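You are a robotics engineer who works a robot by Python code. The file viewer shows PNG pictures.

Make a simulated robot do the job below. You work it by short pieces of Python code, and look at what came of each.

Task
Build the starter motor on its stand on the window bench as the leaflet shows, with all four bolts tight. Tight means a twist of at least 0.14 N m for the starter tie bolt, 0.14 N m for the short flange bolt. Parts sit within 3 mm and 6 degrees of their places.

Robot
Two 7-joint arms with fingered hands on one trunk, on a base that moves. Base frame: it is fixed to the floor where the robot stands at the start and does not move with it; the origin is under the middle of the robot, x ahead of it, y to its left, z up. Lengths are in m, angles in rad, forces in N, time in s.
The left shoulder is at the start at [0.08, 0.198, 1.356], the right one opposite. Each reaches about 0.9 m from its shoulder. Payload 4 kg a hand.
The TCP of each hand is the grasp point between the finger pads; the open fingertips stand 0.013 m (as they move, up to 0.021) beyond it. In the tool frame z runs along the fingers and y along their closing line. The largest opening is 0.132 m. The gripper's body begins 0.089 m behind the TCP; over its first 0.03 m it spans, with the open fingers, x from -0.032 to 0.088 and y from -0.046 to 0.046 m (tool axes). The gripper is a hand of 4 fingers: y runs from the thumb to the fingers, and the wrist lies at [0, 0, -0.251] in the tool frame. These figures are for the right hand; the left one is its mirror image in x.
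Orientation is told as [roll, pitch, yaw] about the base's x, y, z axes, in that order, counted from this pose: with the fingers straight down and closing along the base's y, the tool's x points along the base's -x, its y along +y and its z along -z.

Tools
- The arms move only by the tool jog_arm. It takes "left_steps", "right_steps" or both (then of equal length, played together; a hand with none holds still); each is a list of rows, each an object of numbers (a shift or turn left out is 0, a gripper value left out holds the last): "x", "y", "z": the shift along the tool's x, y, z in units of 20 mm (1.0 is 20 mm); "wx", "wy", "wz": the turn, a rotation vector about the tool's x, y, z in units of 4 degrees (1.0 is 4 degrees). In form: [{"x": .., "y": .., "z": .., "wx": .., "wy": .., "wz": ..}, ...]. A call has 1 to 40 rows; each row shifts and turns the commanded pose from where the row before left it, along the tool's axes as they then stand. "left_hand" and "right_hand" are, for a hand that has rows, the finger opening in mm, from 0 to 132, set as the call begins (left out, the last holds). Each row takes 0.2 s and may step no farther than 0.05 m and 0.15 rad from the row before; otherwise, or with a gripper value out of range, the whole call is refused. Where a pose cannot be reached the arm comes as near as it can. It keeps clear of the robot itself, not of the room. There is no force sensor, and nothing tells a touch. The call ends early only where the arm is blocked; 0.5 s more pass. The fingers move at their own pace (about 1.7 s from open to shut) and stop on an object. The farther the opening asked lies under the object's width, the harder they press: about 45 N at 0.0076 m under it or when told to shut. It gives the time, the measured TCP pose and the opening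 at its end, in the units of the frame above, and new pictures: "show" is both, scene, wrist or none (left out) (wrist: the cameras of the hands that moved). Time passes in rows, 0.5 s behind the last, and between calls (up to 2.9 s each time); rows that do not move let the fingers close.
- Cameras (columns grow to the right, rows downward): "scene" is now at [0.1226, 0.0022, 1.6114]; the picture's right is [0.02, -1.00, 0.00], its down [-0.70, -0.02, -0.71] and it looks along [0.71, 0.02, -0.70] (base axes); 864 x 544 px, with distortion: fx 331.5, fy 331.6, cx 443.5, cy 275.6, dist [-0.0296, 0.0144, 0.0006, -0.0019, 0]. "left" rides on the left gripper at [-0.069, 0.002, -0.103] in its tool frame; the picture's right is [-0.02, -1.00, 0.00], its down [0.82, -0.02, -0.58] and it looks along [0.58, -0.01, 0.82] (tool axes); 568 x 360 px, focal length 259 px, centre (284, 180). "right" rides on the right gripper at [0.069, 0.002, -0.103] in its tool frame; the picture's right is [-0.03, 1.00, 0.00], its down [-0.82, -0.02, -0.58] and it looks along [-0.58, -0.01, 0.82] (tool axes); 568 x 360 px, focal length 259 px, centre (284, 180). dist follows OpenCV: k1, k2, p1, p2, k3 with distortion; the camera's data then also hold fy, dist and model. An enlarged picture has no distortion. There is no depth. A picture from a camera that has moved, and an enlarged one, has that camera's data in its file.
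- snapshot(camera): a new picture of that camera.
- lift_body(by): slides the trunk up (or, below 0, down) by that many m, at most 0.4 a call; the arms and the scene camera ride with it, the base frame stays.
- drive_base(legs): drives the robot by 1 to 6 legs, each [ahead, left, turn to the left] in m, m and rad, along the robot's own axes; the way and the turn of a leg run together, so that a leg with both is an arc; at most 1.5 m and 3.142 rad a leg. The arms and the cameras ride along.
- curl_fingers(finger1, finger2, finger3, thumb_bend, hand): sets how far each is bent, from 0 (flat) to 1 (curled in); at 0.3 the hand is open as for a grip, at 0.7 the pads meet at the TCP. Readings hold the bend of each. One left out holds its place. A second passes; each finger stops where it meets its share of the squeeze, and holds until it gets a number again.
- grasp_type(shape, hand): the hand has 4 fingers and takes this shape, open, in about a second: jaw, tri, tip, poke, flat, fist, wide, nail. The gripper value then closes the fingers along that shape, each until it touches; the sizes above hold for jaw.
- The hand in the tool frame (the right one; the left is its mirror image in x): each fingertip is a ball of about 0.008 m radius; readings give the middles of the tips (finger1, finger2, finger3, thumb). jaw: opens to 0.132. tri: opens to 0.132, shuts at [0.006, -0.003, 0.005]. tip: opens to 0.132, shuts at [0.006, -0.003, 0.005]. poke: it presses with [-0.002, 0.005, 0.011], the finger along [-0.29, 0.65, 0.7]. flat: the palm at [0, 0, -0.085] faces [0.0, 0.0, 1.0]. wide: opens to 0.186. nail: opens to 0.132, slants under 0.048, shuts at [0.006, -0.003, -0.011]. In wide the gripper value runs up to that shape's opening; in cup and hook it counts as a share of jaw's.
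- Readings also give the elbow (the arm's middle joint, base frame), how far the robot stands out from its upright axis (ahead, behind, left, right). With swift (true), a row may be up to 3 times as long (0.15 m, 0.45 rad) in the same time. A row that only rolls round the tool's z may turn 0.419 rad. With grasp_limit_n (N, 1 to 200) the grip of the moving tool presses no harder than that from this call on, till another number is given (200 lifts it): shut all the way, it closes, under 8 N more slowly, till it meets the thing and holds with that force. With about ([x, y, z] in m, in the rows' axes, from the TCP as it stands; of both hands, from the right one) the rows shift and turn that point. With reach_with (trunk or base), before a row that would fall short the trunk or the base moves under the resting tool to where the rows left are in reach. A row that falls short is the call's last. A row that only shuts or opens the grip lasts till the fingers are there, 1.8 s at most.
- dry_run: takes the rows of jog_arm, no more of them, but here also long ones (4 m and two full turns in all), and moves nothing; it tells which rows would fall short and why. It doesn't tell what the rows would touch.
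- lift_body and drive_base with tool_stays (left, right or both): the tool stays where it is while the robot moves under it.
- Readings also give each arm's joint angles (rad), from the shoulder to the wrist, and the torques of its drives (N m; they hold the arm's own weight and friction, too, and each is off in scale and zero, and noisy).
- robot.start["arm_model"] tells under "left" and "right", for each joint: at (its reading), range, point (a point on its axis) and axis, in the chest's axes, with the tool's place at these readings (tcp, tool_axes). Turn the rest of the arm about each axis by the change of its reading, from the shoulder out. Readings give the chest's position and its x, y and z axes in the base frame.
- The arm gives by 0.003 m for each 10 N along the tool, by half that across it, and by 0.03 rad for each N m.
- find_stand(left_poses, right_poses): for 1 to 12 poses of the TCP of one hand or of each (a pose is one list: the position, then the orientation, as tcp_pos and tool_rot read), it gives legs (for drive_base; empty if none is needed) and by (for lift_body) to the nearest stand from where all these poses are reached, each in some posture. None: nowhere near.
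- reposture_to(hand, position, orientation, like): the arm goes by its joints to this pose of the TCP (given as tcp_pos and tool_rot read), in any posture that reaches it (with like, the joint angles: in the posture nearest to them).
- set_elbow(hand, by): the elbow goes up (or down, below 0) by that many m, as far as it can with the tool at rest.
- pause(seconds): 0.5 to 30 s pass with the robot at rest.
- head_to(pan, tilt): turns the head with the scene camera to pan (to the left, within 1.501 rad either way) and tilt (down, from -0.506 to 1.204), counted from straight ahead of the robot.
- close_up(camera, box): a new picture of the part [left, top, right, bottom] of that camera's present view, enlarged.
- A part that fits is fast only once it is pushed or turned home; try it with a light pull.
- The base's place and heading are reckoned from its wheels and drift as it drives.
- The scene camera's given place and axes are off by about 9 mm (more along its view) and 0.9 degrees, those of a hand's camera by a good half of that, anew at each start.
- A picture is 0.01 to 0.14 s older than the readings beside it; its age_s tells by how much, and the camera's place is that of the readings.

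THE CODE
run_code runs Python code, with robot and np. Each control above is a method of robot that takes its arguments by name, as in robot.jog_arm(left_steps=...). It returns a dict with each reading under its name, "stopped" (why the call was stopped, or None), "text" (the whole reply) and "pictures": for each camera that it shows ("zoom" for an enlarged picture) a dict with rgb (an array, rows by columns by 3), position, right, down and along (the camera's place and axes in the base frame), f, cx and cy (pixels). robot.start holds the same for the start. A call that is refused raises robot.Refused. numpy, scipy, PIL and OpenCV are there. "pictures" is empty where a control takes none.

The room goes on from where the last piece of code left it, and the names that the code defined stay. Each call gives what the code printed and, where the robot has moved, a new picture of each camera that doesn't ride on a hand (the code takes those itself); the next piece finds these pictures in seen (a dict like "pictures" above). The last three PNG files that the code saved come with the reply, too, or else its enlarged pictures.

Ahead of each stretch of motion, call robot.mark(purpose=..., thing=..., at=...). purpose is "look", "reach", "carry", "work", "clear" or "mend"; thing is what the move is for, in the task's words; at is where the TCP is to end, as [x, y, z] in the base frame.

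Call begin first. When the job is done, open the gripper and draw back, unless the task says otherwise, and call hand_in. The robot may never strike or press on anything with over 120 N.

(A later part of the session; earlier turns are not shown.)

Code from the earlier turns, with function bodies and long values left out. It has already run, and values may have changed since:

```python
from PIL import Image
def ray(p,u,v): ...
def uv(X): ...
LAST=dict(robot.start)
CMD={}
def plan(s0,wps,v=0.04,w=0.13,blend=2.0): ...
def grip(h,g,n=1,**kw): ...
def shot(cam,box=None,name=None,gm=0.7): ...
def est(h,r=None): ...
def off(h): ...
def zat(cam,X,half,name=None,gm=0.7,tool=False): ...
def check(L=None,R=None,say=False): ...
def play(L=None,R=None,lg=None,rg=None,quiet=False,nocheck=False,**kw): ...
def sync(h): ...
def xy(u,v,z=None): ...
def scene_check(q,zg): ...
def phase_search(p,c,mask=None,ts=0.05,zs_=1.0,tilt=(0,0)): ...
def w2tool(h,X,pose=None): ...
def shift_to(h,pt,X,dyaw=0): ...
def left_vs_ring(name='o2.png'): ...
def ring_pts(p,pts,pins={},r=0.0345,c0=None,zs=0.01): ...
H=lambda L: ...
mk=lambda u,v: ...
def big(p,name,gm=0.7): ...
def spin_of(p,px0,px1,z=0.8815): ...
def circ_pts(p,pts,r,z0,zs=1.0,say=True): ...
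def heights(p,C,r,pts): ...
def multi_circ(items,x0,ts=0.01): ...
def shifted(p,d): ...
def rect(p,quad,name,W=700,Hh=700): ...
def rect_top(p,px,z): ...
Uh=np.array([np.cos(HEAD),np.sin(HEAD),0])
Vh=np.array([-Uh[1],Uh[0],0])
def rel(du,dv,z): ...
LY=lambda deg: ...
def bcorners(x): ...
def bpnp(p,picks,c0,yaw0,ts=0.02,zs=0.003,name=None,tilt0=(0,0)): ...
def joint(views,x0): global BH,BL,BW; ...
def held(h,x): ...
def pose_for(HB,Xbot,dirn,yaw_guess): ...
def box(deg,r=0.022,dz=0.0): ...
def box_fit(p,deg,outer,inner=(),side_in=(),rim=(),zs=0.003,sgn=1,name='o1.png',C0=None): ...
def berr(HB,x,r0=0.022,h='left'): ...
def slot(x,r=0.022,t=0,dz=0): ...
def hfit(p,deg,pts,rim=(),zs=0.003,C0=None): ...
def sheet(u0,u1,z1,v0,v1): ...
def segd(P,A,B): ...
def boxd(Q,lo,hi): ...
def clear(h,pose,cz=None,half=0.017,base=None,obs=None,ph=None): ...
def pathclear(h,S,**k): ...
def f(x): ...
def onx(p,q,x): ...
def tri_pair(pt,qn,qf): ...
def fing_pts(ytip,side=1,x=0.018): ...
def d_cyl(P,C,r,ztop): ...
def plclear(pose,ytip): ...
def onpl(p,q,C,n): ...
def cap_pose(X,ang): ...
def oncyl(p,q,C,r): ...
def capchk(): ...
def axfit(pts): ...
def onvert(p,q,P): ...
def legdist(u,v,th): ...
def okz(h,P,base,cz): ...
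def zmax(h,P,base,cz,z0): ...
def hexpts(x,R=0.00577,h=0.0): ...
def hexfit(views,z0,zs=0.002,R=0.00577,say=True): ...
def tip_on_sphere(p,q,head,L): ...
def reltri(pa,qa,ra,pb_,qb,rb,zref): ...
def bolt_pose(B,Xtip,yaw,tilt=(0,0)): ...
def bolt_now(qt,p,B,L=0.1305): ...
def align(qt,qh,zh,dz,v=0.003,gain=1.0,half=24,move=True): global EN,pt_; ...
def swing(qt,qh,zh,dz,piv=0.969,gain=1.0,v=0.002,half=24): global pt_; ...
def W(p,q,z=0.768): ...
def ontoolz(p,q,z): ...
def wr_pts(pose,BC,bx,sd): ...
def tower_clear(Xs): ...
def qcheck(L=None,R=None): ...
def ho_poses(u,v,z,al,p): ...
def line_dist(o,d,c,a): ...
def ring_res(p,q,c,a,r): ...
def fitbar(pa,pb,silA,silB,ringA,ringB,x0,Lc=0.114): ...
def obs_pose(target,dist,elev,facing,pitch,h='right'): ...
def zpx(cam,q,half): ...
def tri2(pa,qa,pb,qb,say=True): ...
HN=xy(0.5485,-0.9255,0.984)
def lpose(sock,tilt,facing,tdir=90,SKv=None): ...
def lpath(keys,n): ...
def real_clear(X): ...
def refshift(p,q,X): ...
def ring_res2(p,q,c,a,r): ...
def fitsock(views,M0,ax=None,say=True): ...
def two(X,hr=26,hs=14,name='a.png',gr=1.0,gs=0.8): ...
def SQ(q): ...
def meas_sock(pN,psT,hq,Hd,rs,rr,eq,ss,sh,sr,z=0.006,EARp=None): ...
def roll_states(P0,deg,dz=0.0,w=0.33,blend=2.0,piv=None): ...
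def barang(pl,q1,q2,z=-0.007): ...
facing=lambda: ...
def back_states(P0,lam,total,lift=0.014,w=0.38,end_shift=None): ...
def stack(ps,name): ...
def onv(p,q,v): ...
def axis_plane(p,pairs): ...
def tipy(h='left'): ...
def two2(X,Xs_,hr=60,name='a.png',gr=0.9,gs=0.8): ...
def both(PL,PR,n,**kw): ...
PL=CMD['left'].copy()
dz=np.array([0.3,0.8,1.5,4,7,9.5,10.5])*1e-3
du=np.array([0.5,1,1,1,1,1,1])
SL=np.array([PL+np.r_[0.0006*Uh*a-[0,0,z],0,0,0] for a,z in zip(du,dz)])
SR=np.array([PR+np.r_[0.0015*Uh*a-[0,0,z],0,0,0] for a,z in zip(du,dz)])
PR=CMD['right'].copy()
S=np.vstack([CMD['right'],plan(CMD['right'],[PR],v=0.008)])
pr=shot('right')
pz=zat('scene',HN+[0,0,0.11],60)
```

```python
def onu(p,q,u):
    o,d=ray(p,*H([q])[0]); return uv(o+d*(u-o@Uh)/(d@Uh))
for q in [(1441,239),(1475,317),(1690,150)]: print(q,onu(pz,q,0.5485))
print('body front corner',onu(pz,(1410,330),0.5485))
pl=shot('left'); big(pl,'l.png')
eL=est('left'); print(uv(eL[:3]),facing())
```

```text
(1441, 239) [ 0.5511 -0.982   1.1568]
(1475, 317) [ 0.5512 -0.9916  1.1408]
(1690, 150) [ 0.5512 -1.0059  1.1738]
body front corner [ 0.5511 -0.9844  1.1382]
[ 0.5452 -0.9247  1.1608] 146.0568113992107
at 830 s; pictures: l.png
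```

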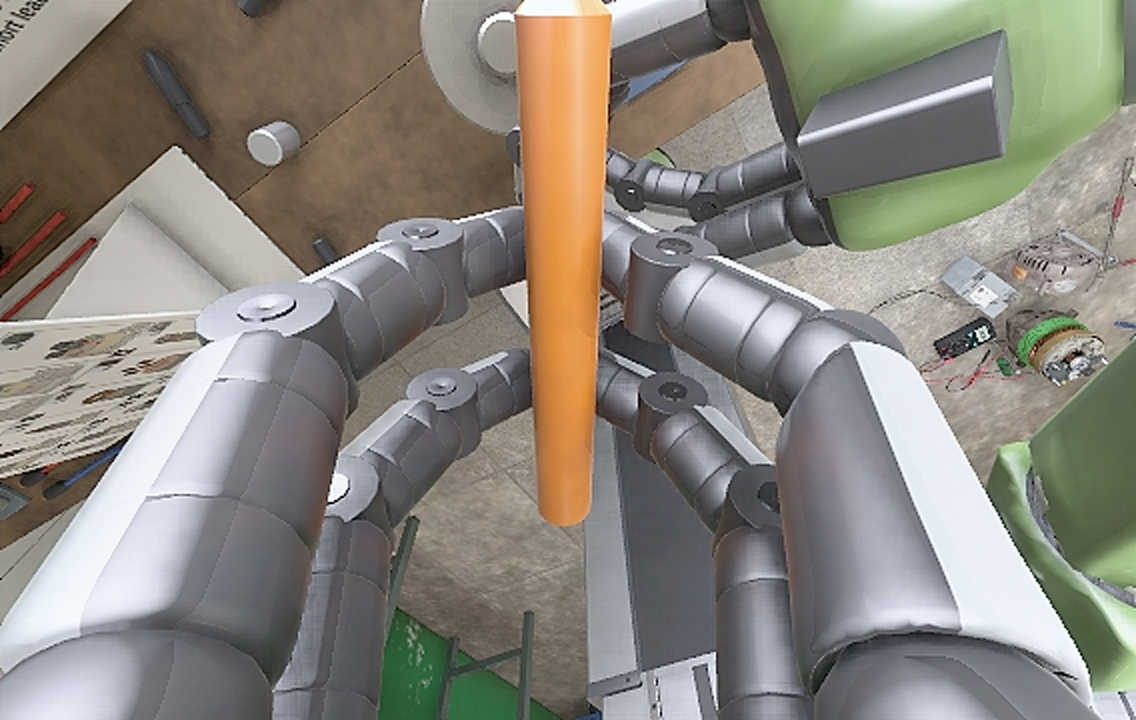

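```python
PR=CMD['right'].copy(); PR[2]-=0.0065
PL=CMD['left'].copy(); PL[:3]+=0.0023*Uh; PL[2]+=0.0095; PL[3:5]=0
f=np.array([0,0.15,0.5,0.85,1])
SL=CMD['left']+np.outer(f,PL-CMD['left']); SR=CMD['right']+np.outer(f,PR-CMD['right'])
SKt=np.zeros(3)
print(check(L=np.vstack([SL,roll_states(PL,-322,dz=-0.0008,w=0.4)]),R=SR))
robot.mark(purpose='reach',thing='wrench bar (fingertips either side)',at=[float(x) for x in PL[:3]])
play(L=SL,R=SR,lg=40)
print(tipy('right'),tipy())
pr=shot('right'); big(pr,'r.png'); pl=shot('left'); big(pl,'l.png')
```

```text
True
left t 832.4 pos [ 0.774  -0.743   1.1708] rot [ 0.0007  0.0003 -0.3191] err mm [-0.7  1.7  0.5] mrad [1. 0. 0.] grip 0.0393
   q [-0.763, 0.393, 1.492, 0.093, 1.07, -2.608, 2.817] tq [0.21, 15.29, 12.61, 5.98, 0.04, 0.12, 0.02] elbow [0.5171, -0.5999, 1.3365] chest z 1.4042
right t 832.4 pos [ 0.7779 -0.7524  1.0459] rot [-0.0093 -0.9394  1.8413] err mm [0.6 0.3 0.3] mrad [-9.  3. -0.] grip 0.0
   q [0.431, -0.305, 1.136, 0.981, 2.862, 2.82, -1.314] tq [-0.65, 7.7, 11.12, 4.18, 0.35, 0.42, -0.04] elbow [0.5295, -0.8949, 1.1552] chest z 1.4042
[5.3, 4.2, -2.6, -5.9] [28.0, 28.1, -27.6, -28.2]
at 832 s; pictures: scene, r.png, l.png
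```

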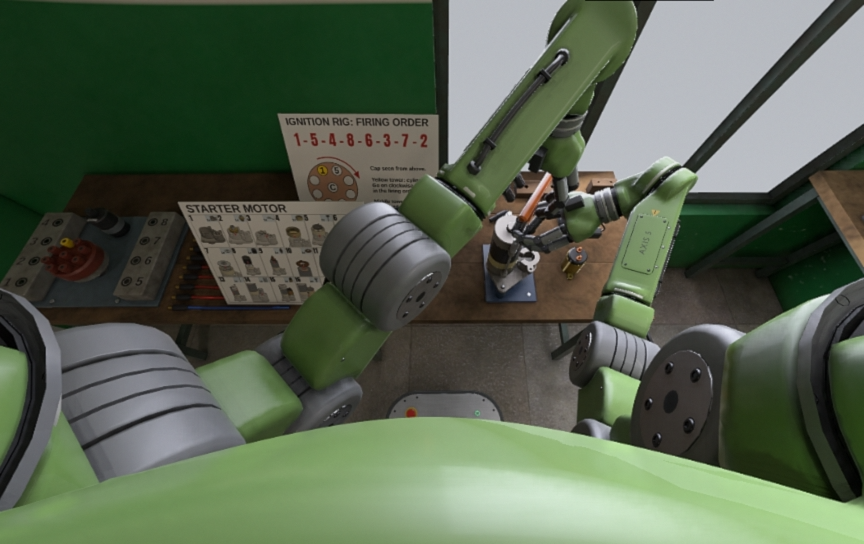

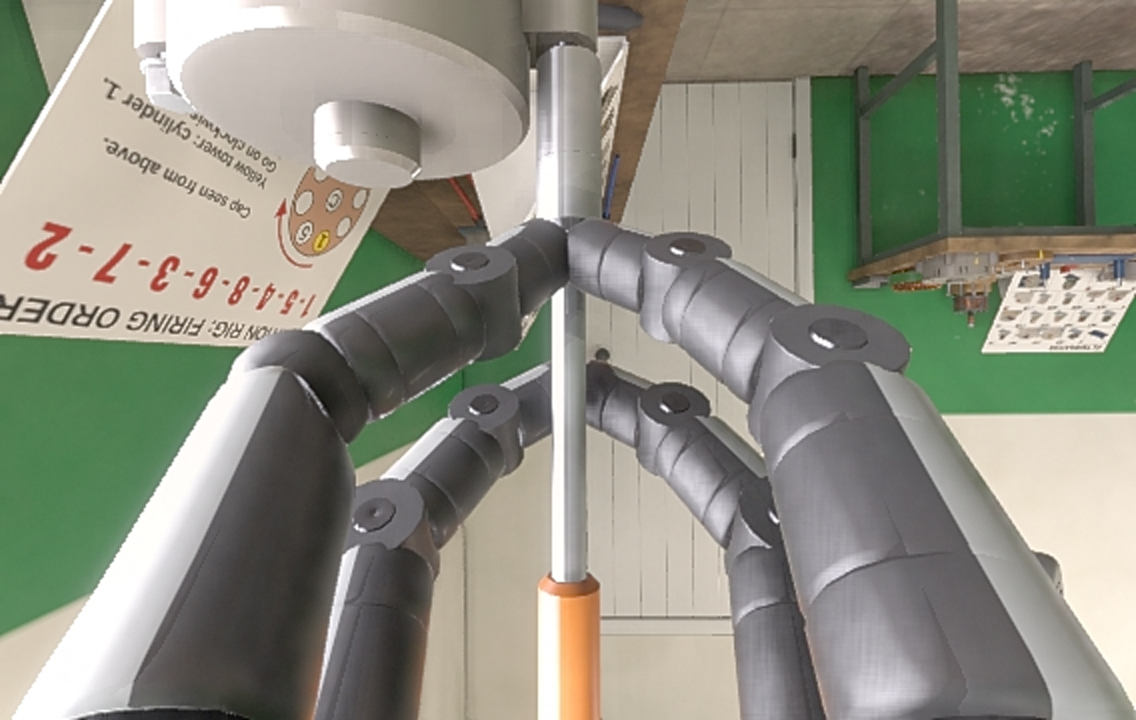

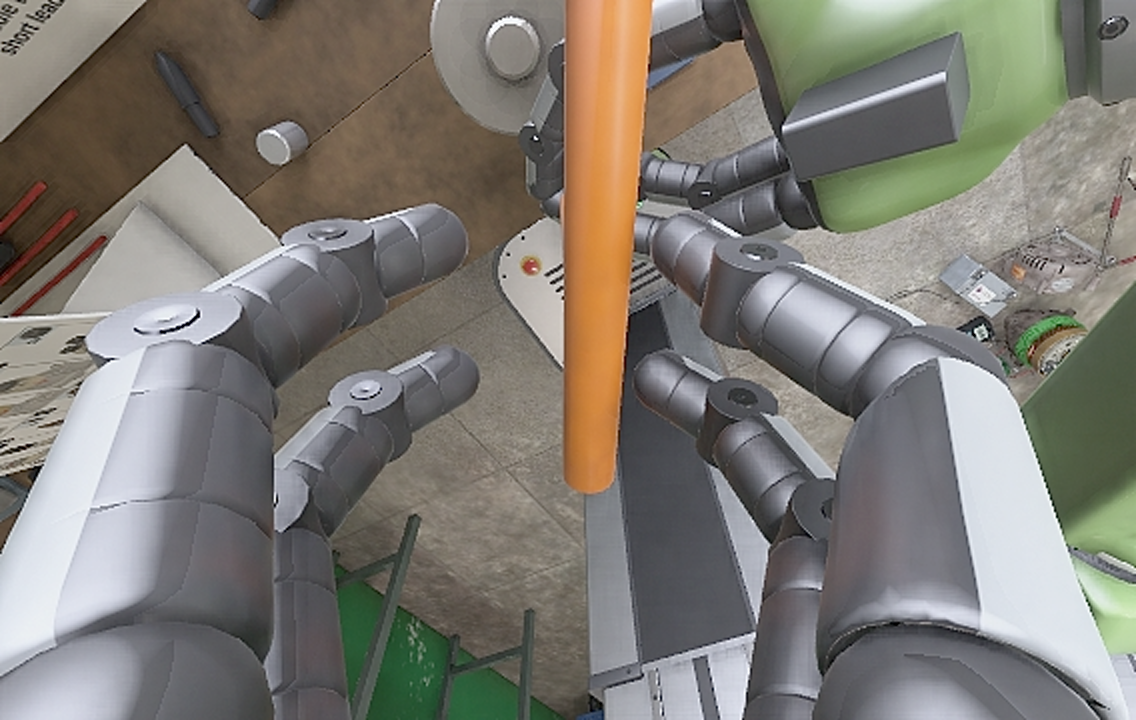

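```python
def gapshot(Hd,name='a.png',hr=40,gm=0.8):
    p=zat('right',Hd-[0,0,0.008],hr); big(p,name,gm); return p
g0=zat('right',HN-[0,0,0.008],40)
PR=CMD['right'].copy(); PR[:3]+=0.0015*Vh
S=roll_states(CMD['left'],-322,dz=-0.0008,w=0.4)
f=np.clip(np.arange(1,len(S)+1)/3,0,1); S[:,:3]+=np.outer(f,-0.0024*Vh)
SR=CMD['right']+np.outer(f,PR-CMD['right'])
robot.mark(purpose='work',thing='turn near tie bolt with the wrench',at=[float(x) for x in S[-1][:3]])
play(L=S,R=SR,swift=True)
print(tipy('right'),tipy())
g1=zat('right',HN-[0,0,0.008],40); Image.fromarray(np.hstack([g0['rgb'],g1['rgb']])).save('a.png')
pl=shot('left'); big(pl,'l.png')
```

```text
left t 836.3 pos [ 0.775  -0.7453  1.1701] rot [-0.004   0.0037  0.344 ] err mm [-0.4  1.8  0.6] mrad [-4.  4. -0.] grip 0.0398
   q [-0.763, 0.354, 1.328, 0.367, 1.251, -2.808, -2.625] tq [0.52, 14.39, 13.91, 6.27, 0.05, 0.0, 0.08] elbow [0.5214, -0.6064, 1.3147] chest z 1.4166
right t 836.3 pos [ 0.7764 -0.7504  1.0457] rot [-0.0036 -0.94    1.8381] err mm [-0.5  0.9  0.1] mrad [-4.  3. -3.] grip 0.0
   q [0.426, -0.272, 1.03, 1.051, 2.876, 2.805, -1.295] tq [-0.61, 8.59, 12.24, 5.08, 0.75, 0.52, -0.04] elbow [0.5249, -0.8961, 1.158] chest z 1.4166
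[5.3, 4.2, -2.6, -3.3] [28.0, 28.1, -27.6, -28.2]
at 836 s; pictures: scene, a.png, l.png
```

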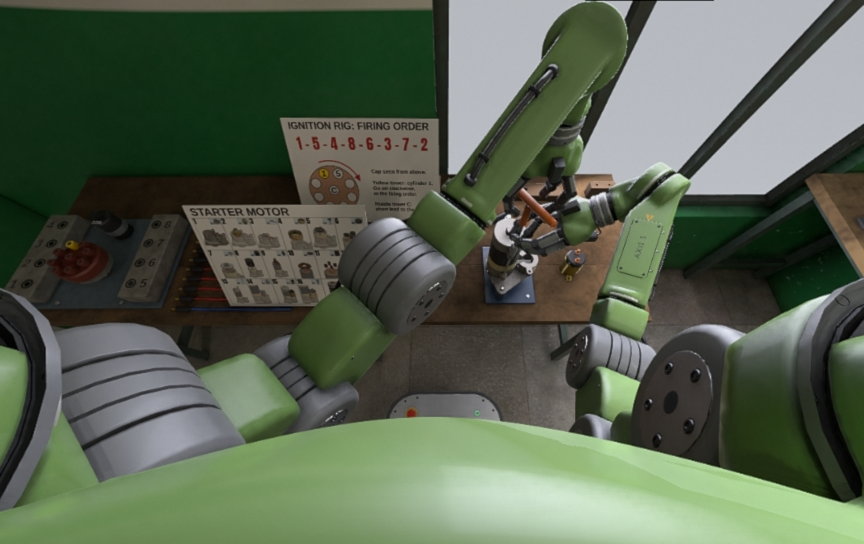

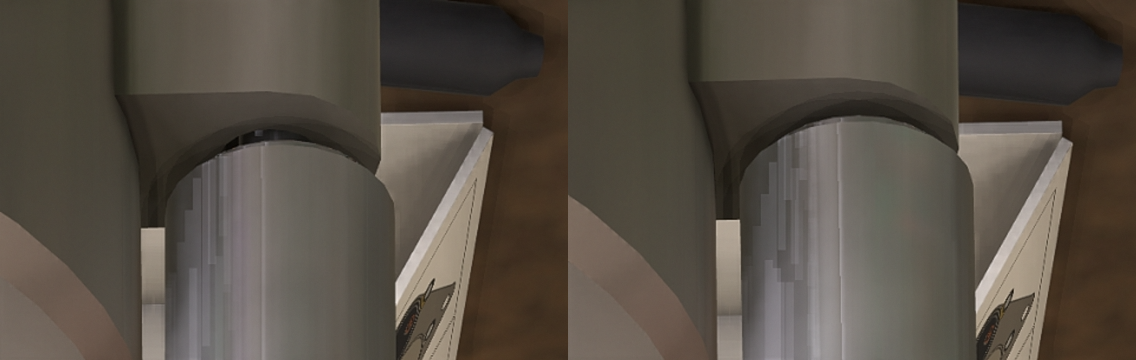

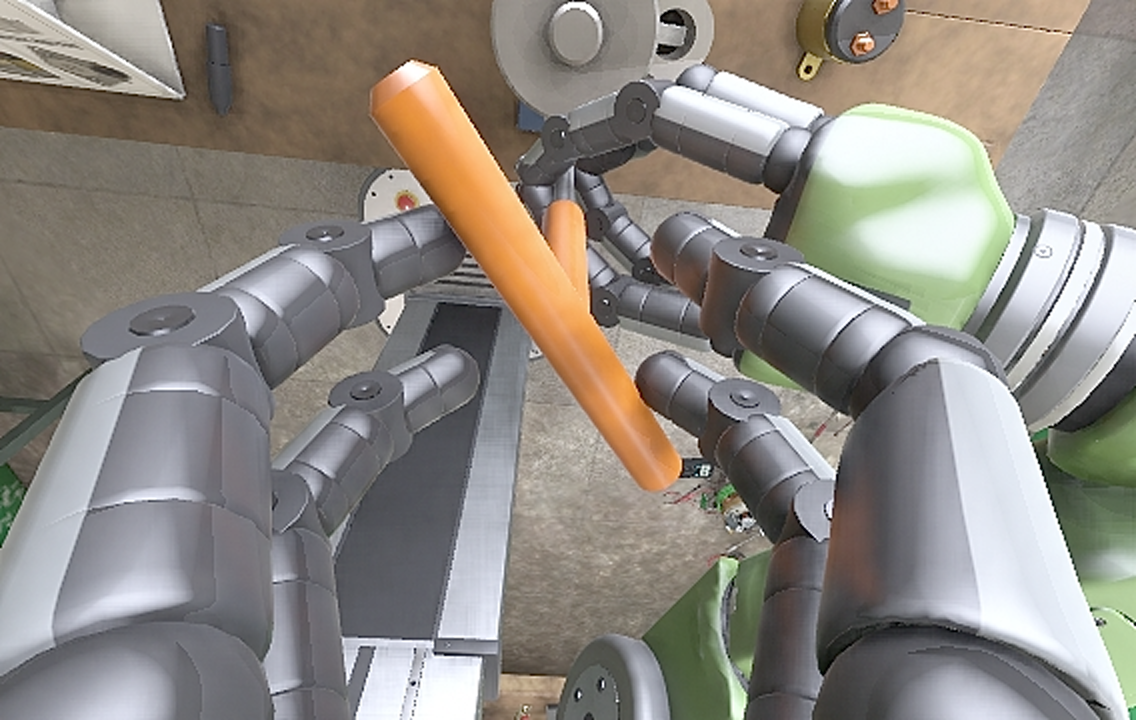

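```python
def cycle(P0,n=1,last=0.0,pitch_mm=1.0,lift=0.023):
    """n half turns; the last stroke ends 'last' degrees beyond (+) or short of (-) the start angle"""
    K=[(0,0,0)]; t=0; z=0
    for i in range(n):
        end=-last if i==n-1 else 0
        K+=[(t+2.5,40,z+lift),(t+9.2,190,z+lift),(t+10.5,209,z+0.011),(t+11.9,205,z)]
        dt=(205-end)/22.5; z-=pitch_mm*1e-3*(180-end)/360; t+=11.9+dt; K.append((t,end,z))
    K=np.array(K,float); b=1.5; N=int(np.ceil(K[-1,0]+b)); T=K[:,0]*(N-b)/K[-1,0]; out=[]
    for k in range(1,N+1):
        ts=np.linspace(k-b,k,21) if k<N else np.array([N])
        p=P0.copy(); p[5]+=np.radians(np.interp(ts,T,K[:,1]).mean()); p[2]+=np.interp(ts,T,K[:,2]).mean(); out.append(p)
    return np.array(out)
lam=barang(pl,(398,78),(658,470),z=0.005); print('bar dir',facing()-lam)
S=cycle(CMD['left'],1); print(len(S))
play(L=S,swift=True); sync('right')
print(tipy('right'),tipy())
g2=zat('right',HN-[0,0,0.008],40); Image.fromarray(np.hstack([g1['rgb'],g2['rgb']])).save('a.png')
pl=shot('left'); big(pl,'l.png')
```

```text
bar centre [ 0.4 -0.1  5. ] len 115.6 angle about tool z -30.8
bar dir -145.18976815177686
23
left t 841.4 pos [ 0.7747 -0.7464  1.1676] rot [0.0018 0.0008 0.3388] err mm [-0.7  0.6 -1.4] mrad [ 2.  1. -5.] grip 0.0393
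   q [-0.768, 0.346, 1.302, 0.401, 1.251, -2.815, -2.623] tq [0.57, 14.98, 13.51, 6.0, 0.1, -0.07, 0.0] elbow [0.5241, -0.6061, 1.316] chest z 1.4203
[5.3, 4.8, -3.8, -3.3] [28.0, 28.1, -27.6, -28.2]
at 841 s; pictures: scene, a.png, l.png
```

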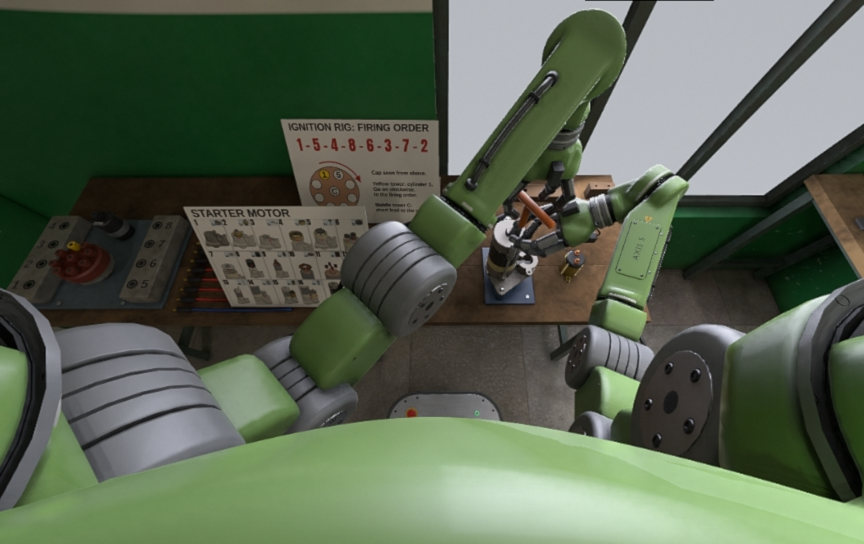

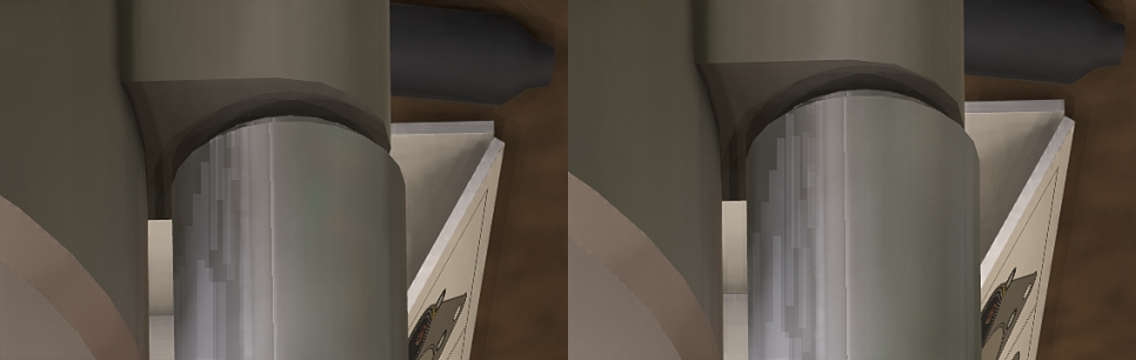

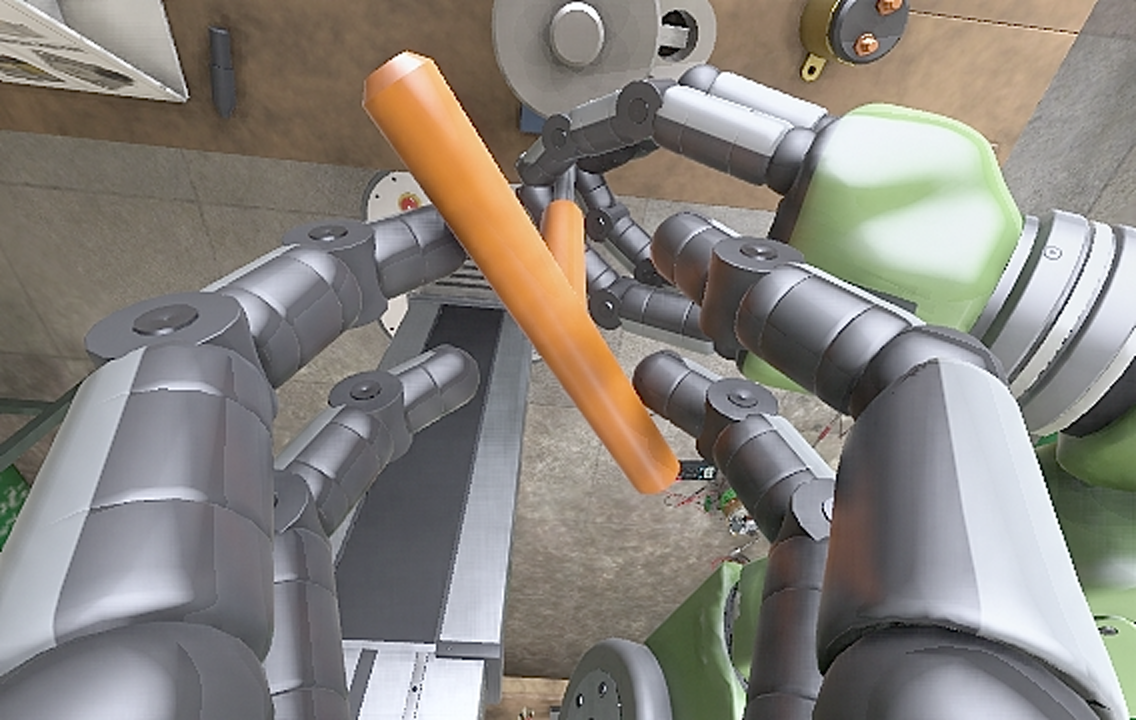

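```python
CMDz=CMD['left'].copy()
S=cycle(CMD['left'],2); S[:,2]+=0.001*np.clip(np.arange(1,len(S)+1)/3,0,1); print(len(S))
play(L=S[:22],swift=True,quiet=True) if False else None
play(L=S,swift=True); sync('right')
print(tipy('right'),tipy())
g3=zat('right',HN-[0,0,0.008],24); big(g3,'a.png',0.7)
pz=zat('scene',HN,14); big(pz,'b.png')
```

```text
44
left t 851.0 pos [ 0.7756 -0.7453  1.1682] rot [ 0.0013 -0.0011  0.3382] err mm [ 0.3  1.7 -0.9] mrad [ 1. -1. -6.] grip 0.0402
   q [-0.766, 0.325, 1.292, 0.419, 1.206, -2.766, -2.669] tq [0.21, 14.41, 13.74, 6.13, 0.02, 0.1, 0.1] elbow [0.5175, -0.6045, 1.314] chest z 1.4311
[5.3, 6.0, -2.8, -3.3] [28.0, 28.1, -28.4, -28.2]
at 851 s; pictures: scene, a.png, b.png
```

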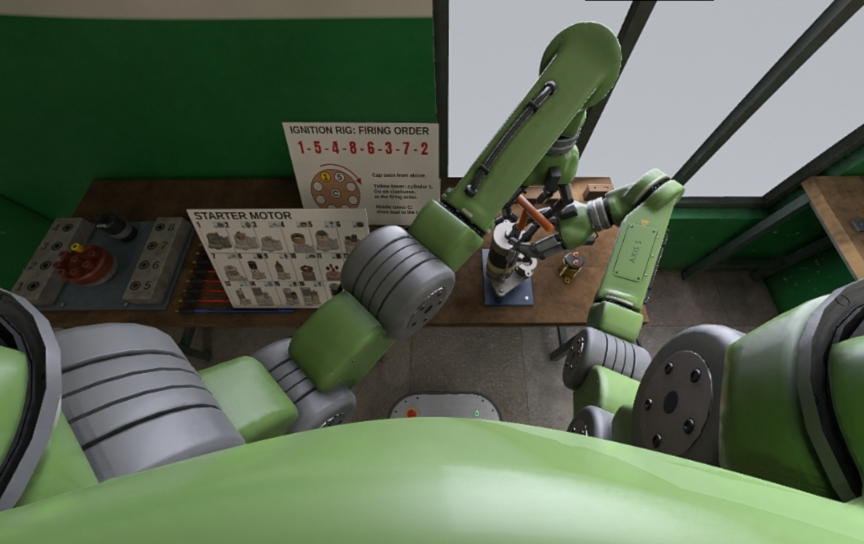

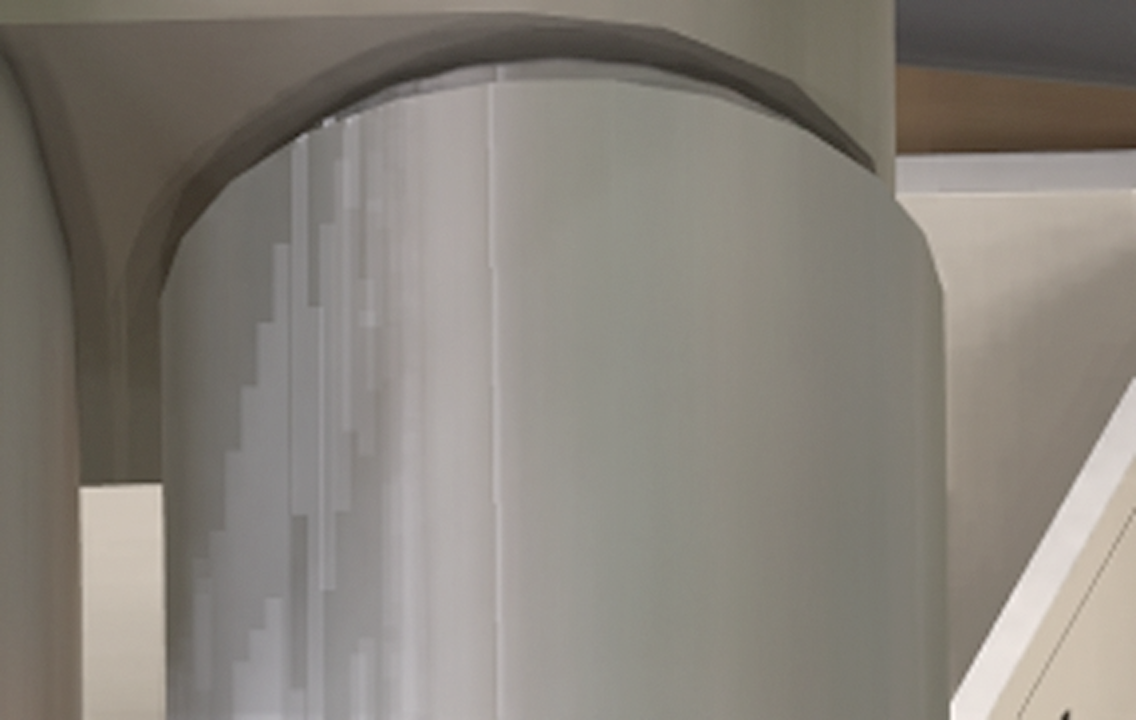

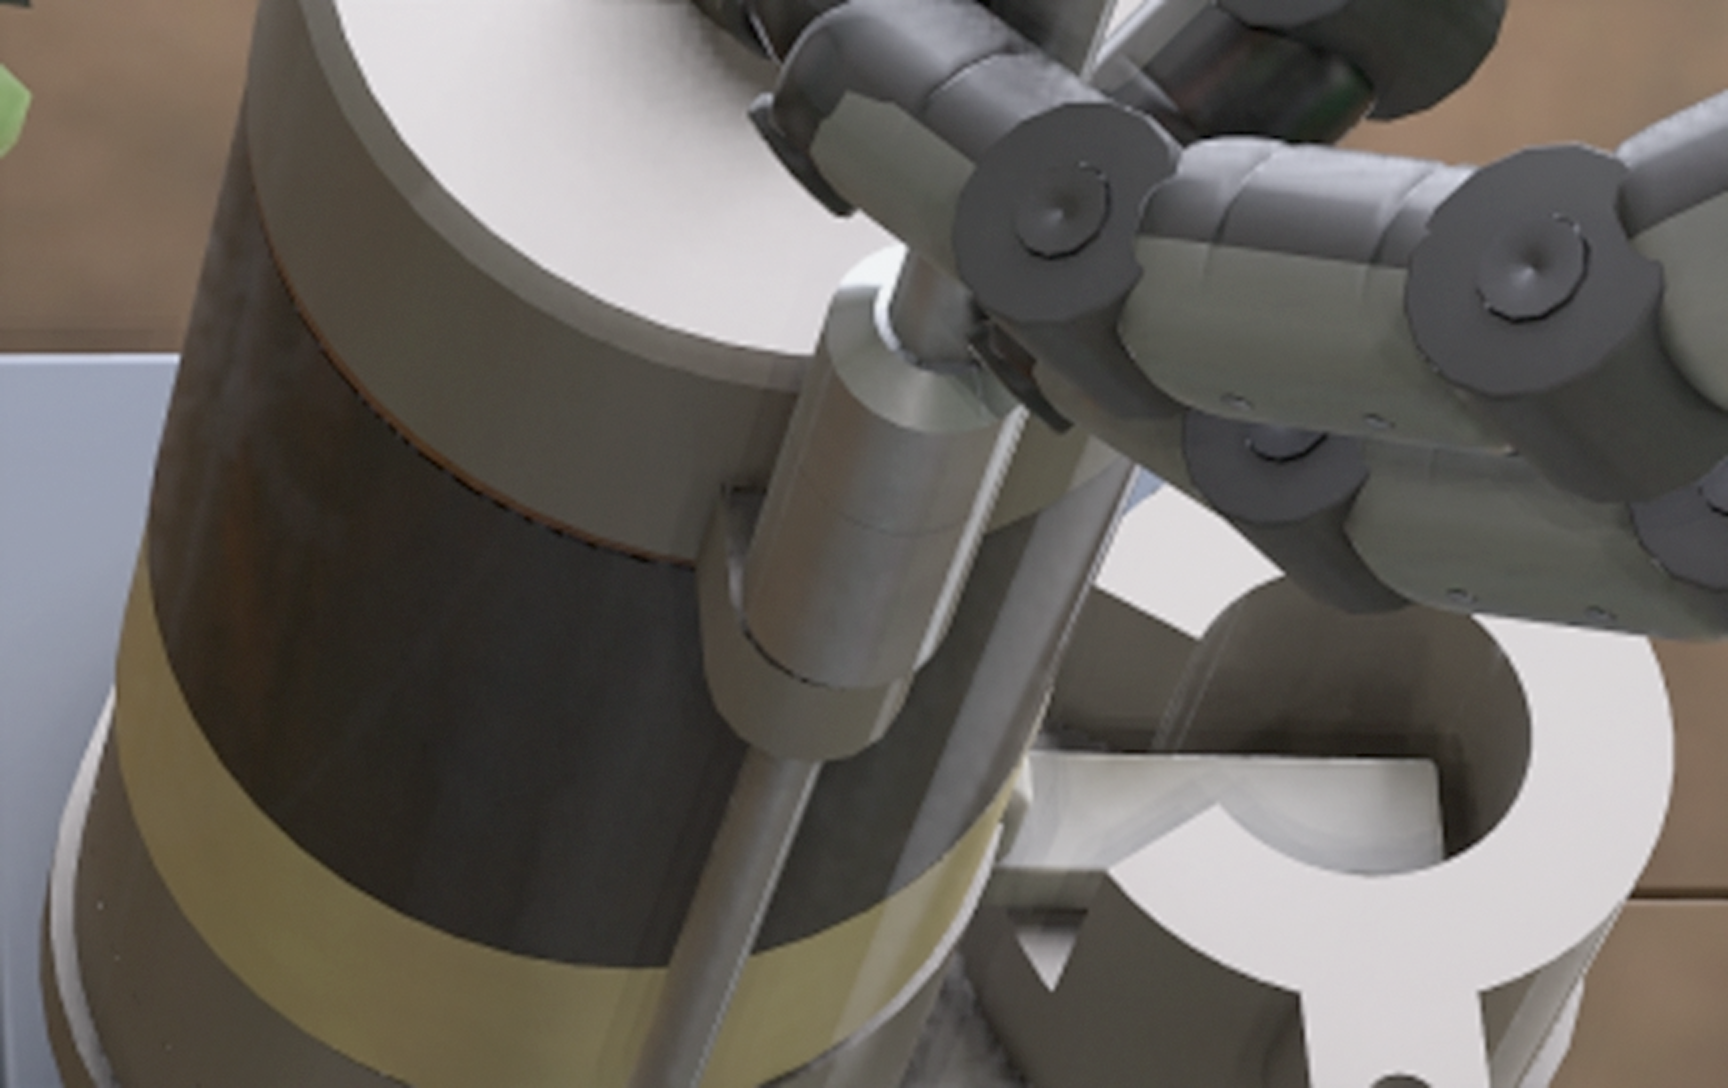

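```python
def gapmm(p,x,ye,yf,vb=-0.9295,off=0.00045,two_x=False):
    q=(lambda y:H([(x,y)])[0]) if two_x else (lambda y:(x,y))
    def zz(y,v):
        o,d=ray(p,*q(y)); return (o+d*(v-o@Vh)/(d@Vh))[2]
    ze=zz(ye,vb-0.0065-off); zf=zz(yf,vb-0.0065); return round((zf-ze)*1000,2),round(ze,4)
def prof(p,x0,x1,y0,y1):
    g=p['rgb'].astype(float).mean(2)[y0:y1,x0:x1].mean(1); d=np.diff(g)
    i=[k for k in range(1,len(d)-1) if abs(d[k])>=abs(d[k-1]) and abs(d[k])>abs(d[k+1]) and abs(d[k])>2.5]
    return [(y0+k+0.5,round(d[k],1)) for k in i]
for p,x in ((g0,275),(g1,282),(g2,290)): print(prof(p,x-6,x+6,45,165))
print(prof(g3,265,285,0,60))
print(uv(est('right')[:3]),est('right')[3:],uv(PR[:3]),PR[3:])
for p in (g0,g1,g2,g3): print(uv(p['position']),p['along'],p['f'])
```

```text
[(91.5, np.float64(-16.4)), (115.5, np.float64(-3.6)), (123.5, np.float64(-3.6)), (128.5, np.float64(-8.1)), (131.5, np.float64(4.0)), (140.5, np.float64(18.9)), (144.5, np.float64(6.2))]
[(77.5, np.float64(-12.8)), (91.5, np.float64(-6.2)), (98.5, np.float64(-6.7)), (115.5, np.float64(25.9)), (121.5, np.float64(11.9))]
[(59.5, np.float64(-22.4)), (65.5, np.float64(-6.2)), (72.5, np.float64(-7.9)), (89.5, np.float64(25.9)), (95.5, np.float64(13.3))]
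[(7.5, np.float64(-15.5)), (13.5, np.float64(-7.8)), (29.5, np.float64(14.4)), (39.5, np.float64(10.1))]
[ 0.5489 -0.9313  1.046 ] [-0.0054 -0.9391  1.8382] [ 0.5479 -0.9315  1.0456] [ 0.     -0.9425  1.8413]
[ 0.5467 -1.0502  1.0517] [-0.2429  0.9699 -0.015 ] 1838.6
[ 0.5461 -1.0479  1.0514] [-0.2444  0.9696 -0.0145] 1828.0
[ 0.5463 -1.0484  1.0504] [-0.2435  0.9698 -0.0151] 1828.0
[ 0.5471 -1.0486  1.0518] [-0.243   0.9699 -0.0154] 3064.4
at 851 s; pictures: none, as the robot has not moved
```

```python
for p,x,ye,yf in ((g0,275,91.5,140.5),(g1,282,77.5,115.5),(g2,290,59.5,89.5),(g3,275,7.5,29.5)): print(gapmm(p,x,ye,yf))
```

```text
(np.float64(2.85), np.float64(0.976))
(np.float64(2.1), np.float64(0.9753))
(np.float64(1.6), np.float64(0.9741))
(np.float64(0.53), np.float64(0.9753))
at 851 s; pictures: none, as the robot has not moved
```

```python
S=cycle(CMD['left'],1,last=-50); S[:,2]+=0.0007*np.clip(np.arange(1,len(S)+1)/3,0,1)
play(L=S,swift=True); sync('right')
LOG=[]
def tq7(): return LAST['left_joint torques'][6]
def step(deg):
    P=CMD['left'].copy(); P[5]-=np.radians(deg); P[2]-=0.001*deg/360
    play(L=np.array([P]),quiet=True,nocheck=True)
    LOG.append((round(facing(),1),tq7(),round(off('left')[5]*1000),tipy(),LAST['left_joint angles'][6])); print(LOG[-1])
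print(round(facing(),1),tq7(),tipy())
for k in range(5):
    if abs(tq7()-0.05)>0.2: break
    step(12)
g4=zat('right',HN-[0,0,0.011],24); big(g4,'a.png',0.7); print(prof(g4,265,285,0,120))
pl=shot('left'); big(pl,'l.png')
```

```text
left t 855.6 pos [ 0.7745 -0.746   1.1677] rot [ 0.0028 -0.0002  1.2094] err mm [-0.9  1.  -1.6] mrad [ 3. -0. -7.] grip 0.0398
   q [-0.766, 0.321, 1.328, 0.361, 1.147, -2.697, -1.857] tq [0.11, 14.57, 13.57, 6.34, 0.05, 0.03, 0.07] elbow [0.5176, -0.6048, 1.3214] chest z 1.433
-126.4 0.07 [28.0, 28.1, -27.8, -28.2]
(np.float64(-137.8), 0.06, 2, [28.0, 28.1, -27.8, -28.2], -2.079)
(np.float64(-149.9), 0.06, 0, [28.0, 28.1, -27.4, -28.2], -2.299)
(np.float64(-162.1), 0.12, -2, [28.0, 28.1, -27.8, -28.2], -2.471)
(np.float64(-173.8), 0.08, 2, [28.0, 28.1, -27.8, -28.2], -2.637)
(np.float64(-186.0), 0.05, -1, [28.0, 28.1, -27.9, -28.2], -2.808)
[(54.5, np.float64(-18.5)), (63.5, np.float64(-2.6)), (66.5, np.float64(15.2)), (72.5, np.float64(17.5))]
at 860 s; pictures: scene, a.png, l.png
```

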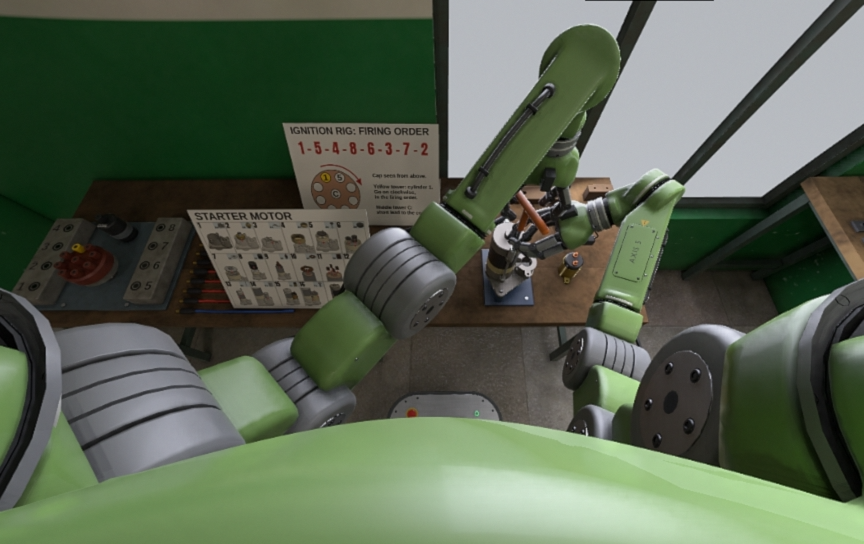

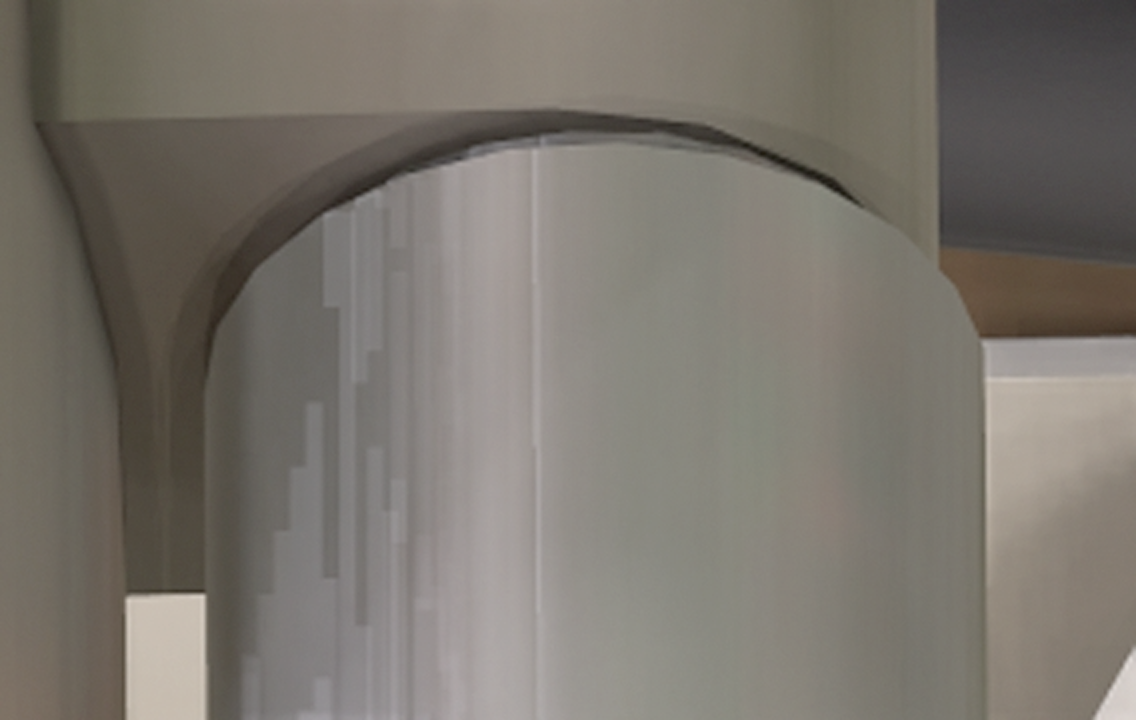

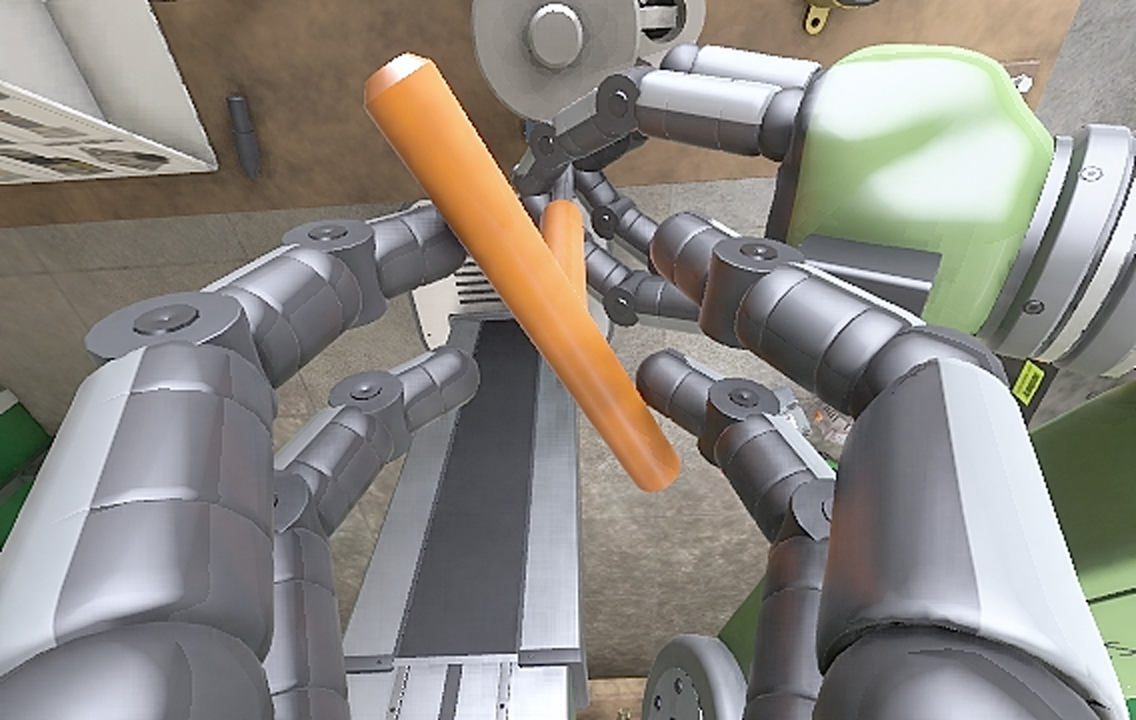

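```python
S=cycle(CMD['left'],1,last=-168)
play(L=S,swift=True); sync('right')
print(round(facing(),1),tq7(),tipy())
for k in range(8):
    if abs(tq7()-0.06)>0.17: break
    step(12)
g5=zat('right',HN-[0,0,0.011],24); big(g5,'a.png',0.7); print(prof(g5,265,285,0,120))
pl=shot('left'); big(pl,'l.png')
```

```text
left t 863.8 pos [ 0.7757 -0.7455  1.1674] rot [-0.0021  0.0038  3.1024] err mm [ 0.4  1.5 -1.7] mrad [-2.  4.  1.] grip 0.0398
   q [-0.768, 0.321, 1.354, 0.332, 1.122, -2.674, 0.014] tq [0.56, 14.35, 13.82, 6.02, -0.02, 0.05, 0.02] elbow [0.5172, -0.6053, 1.3248] chest z 1.4297
-17.9 0.02 [28.0, 28.1, -27.8, -28.2]
(np.float64(-29.9), 0.06, 1, [28.0, 28.1, -27.8, -28.2], -0.206)
(np.float64(-42.0), 0.13, -2, [28.0, 28.1, -27.8, -28.2], -0.421)
(np.float64(-54.1), 0.04, -3, [28.0, 28.1, -27.8, -28.2], -0.632)
(np.float64(-65.9), 0.05, 2, [28.0, 28.1, -27.8, -28.2], -0.838)
(np.float64(-78.0), -0.01, -1, [28.0, 28.1, -27.8, -28.2], -1.051)
(np.float64(-90.0), 0.06, 0, [28.0, 28.1, -27.8, -28.2], -1.265)
(np.float64(-101.9), 0.02, 0, [28.0, 28.1, -27.8, -28.2], -1.475)
(np.float64(-114.1), 0.05, -3, [28.0, 28.1, -27.8, -28.2], -1.653)
[(46.5, np.float64(-13.5)), (50.5, np.float64(-3.9)), (55.5, np.float64(-3.3)), (57.5, np.float64(-3.9)), (59.5, np.float64(-3.0)), (68.5, np.float64(10.6)), (74.5, np.float64(25.6))]
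at 871 s; pictures: scene, a.png, l.png
```

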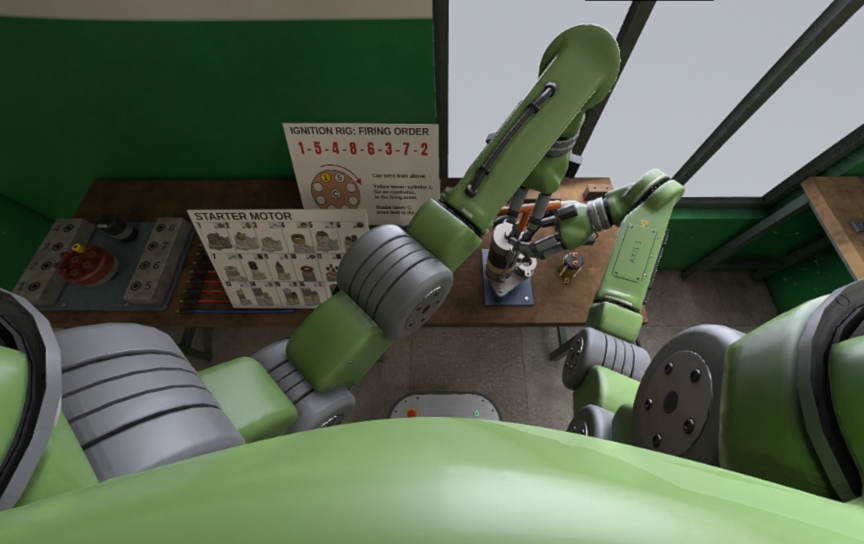

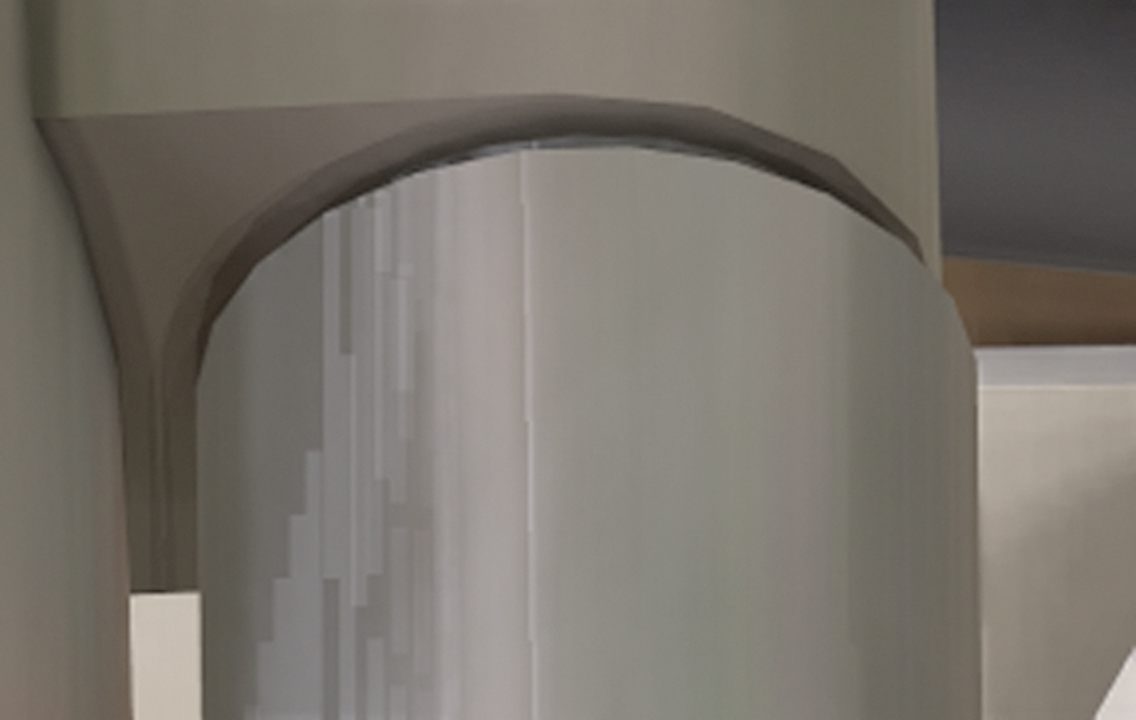

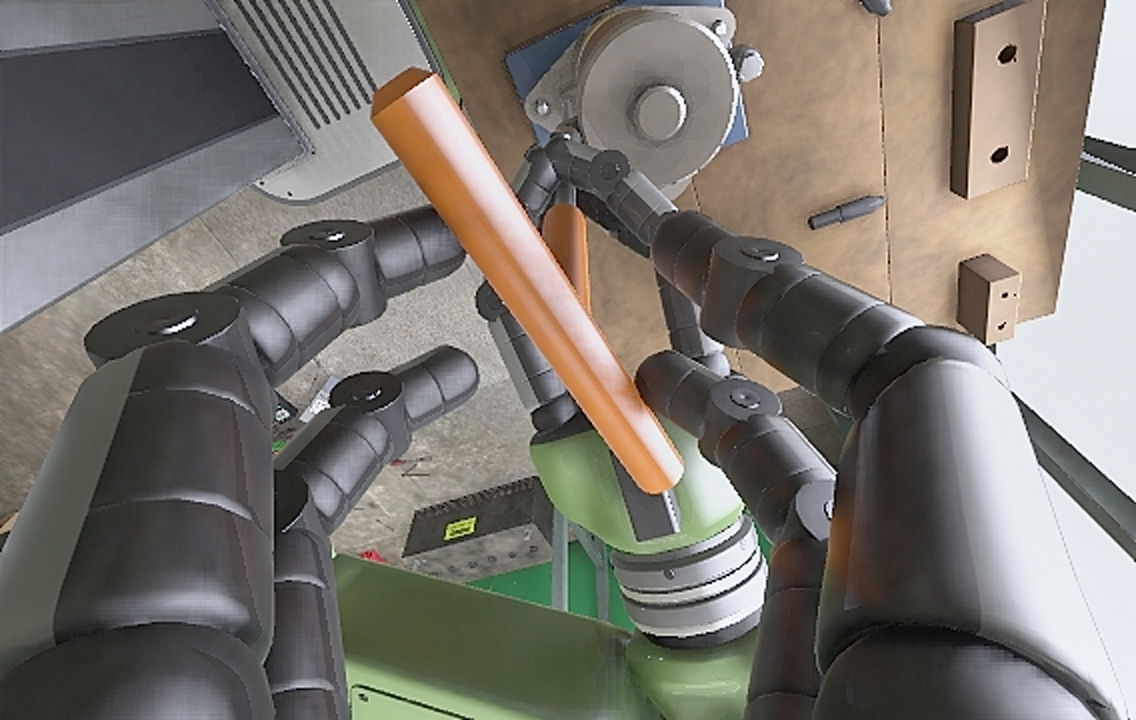

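```python
pr_now=shot('right',[60,0,330,110]); big(pr_now,'a.png',0.8)
pz2=zat('scene',xy(0.596,-0.925,0.985),36); big(pz2,'b.png')
pl2=zat('left',xy(0.596,-0.925,0.985),80); big(pl2,'c.png')
```

```text
at 871 s; pictures: a.png, b.png, c.png
```

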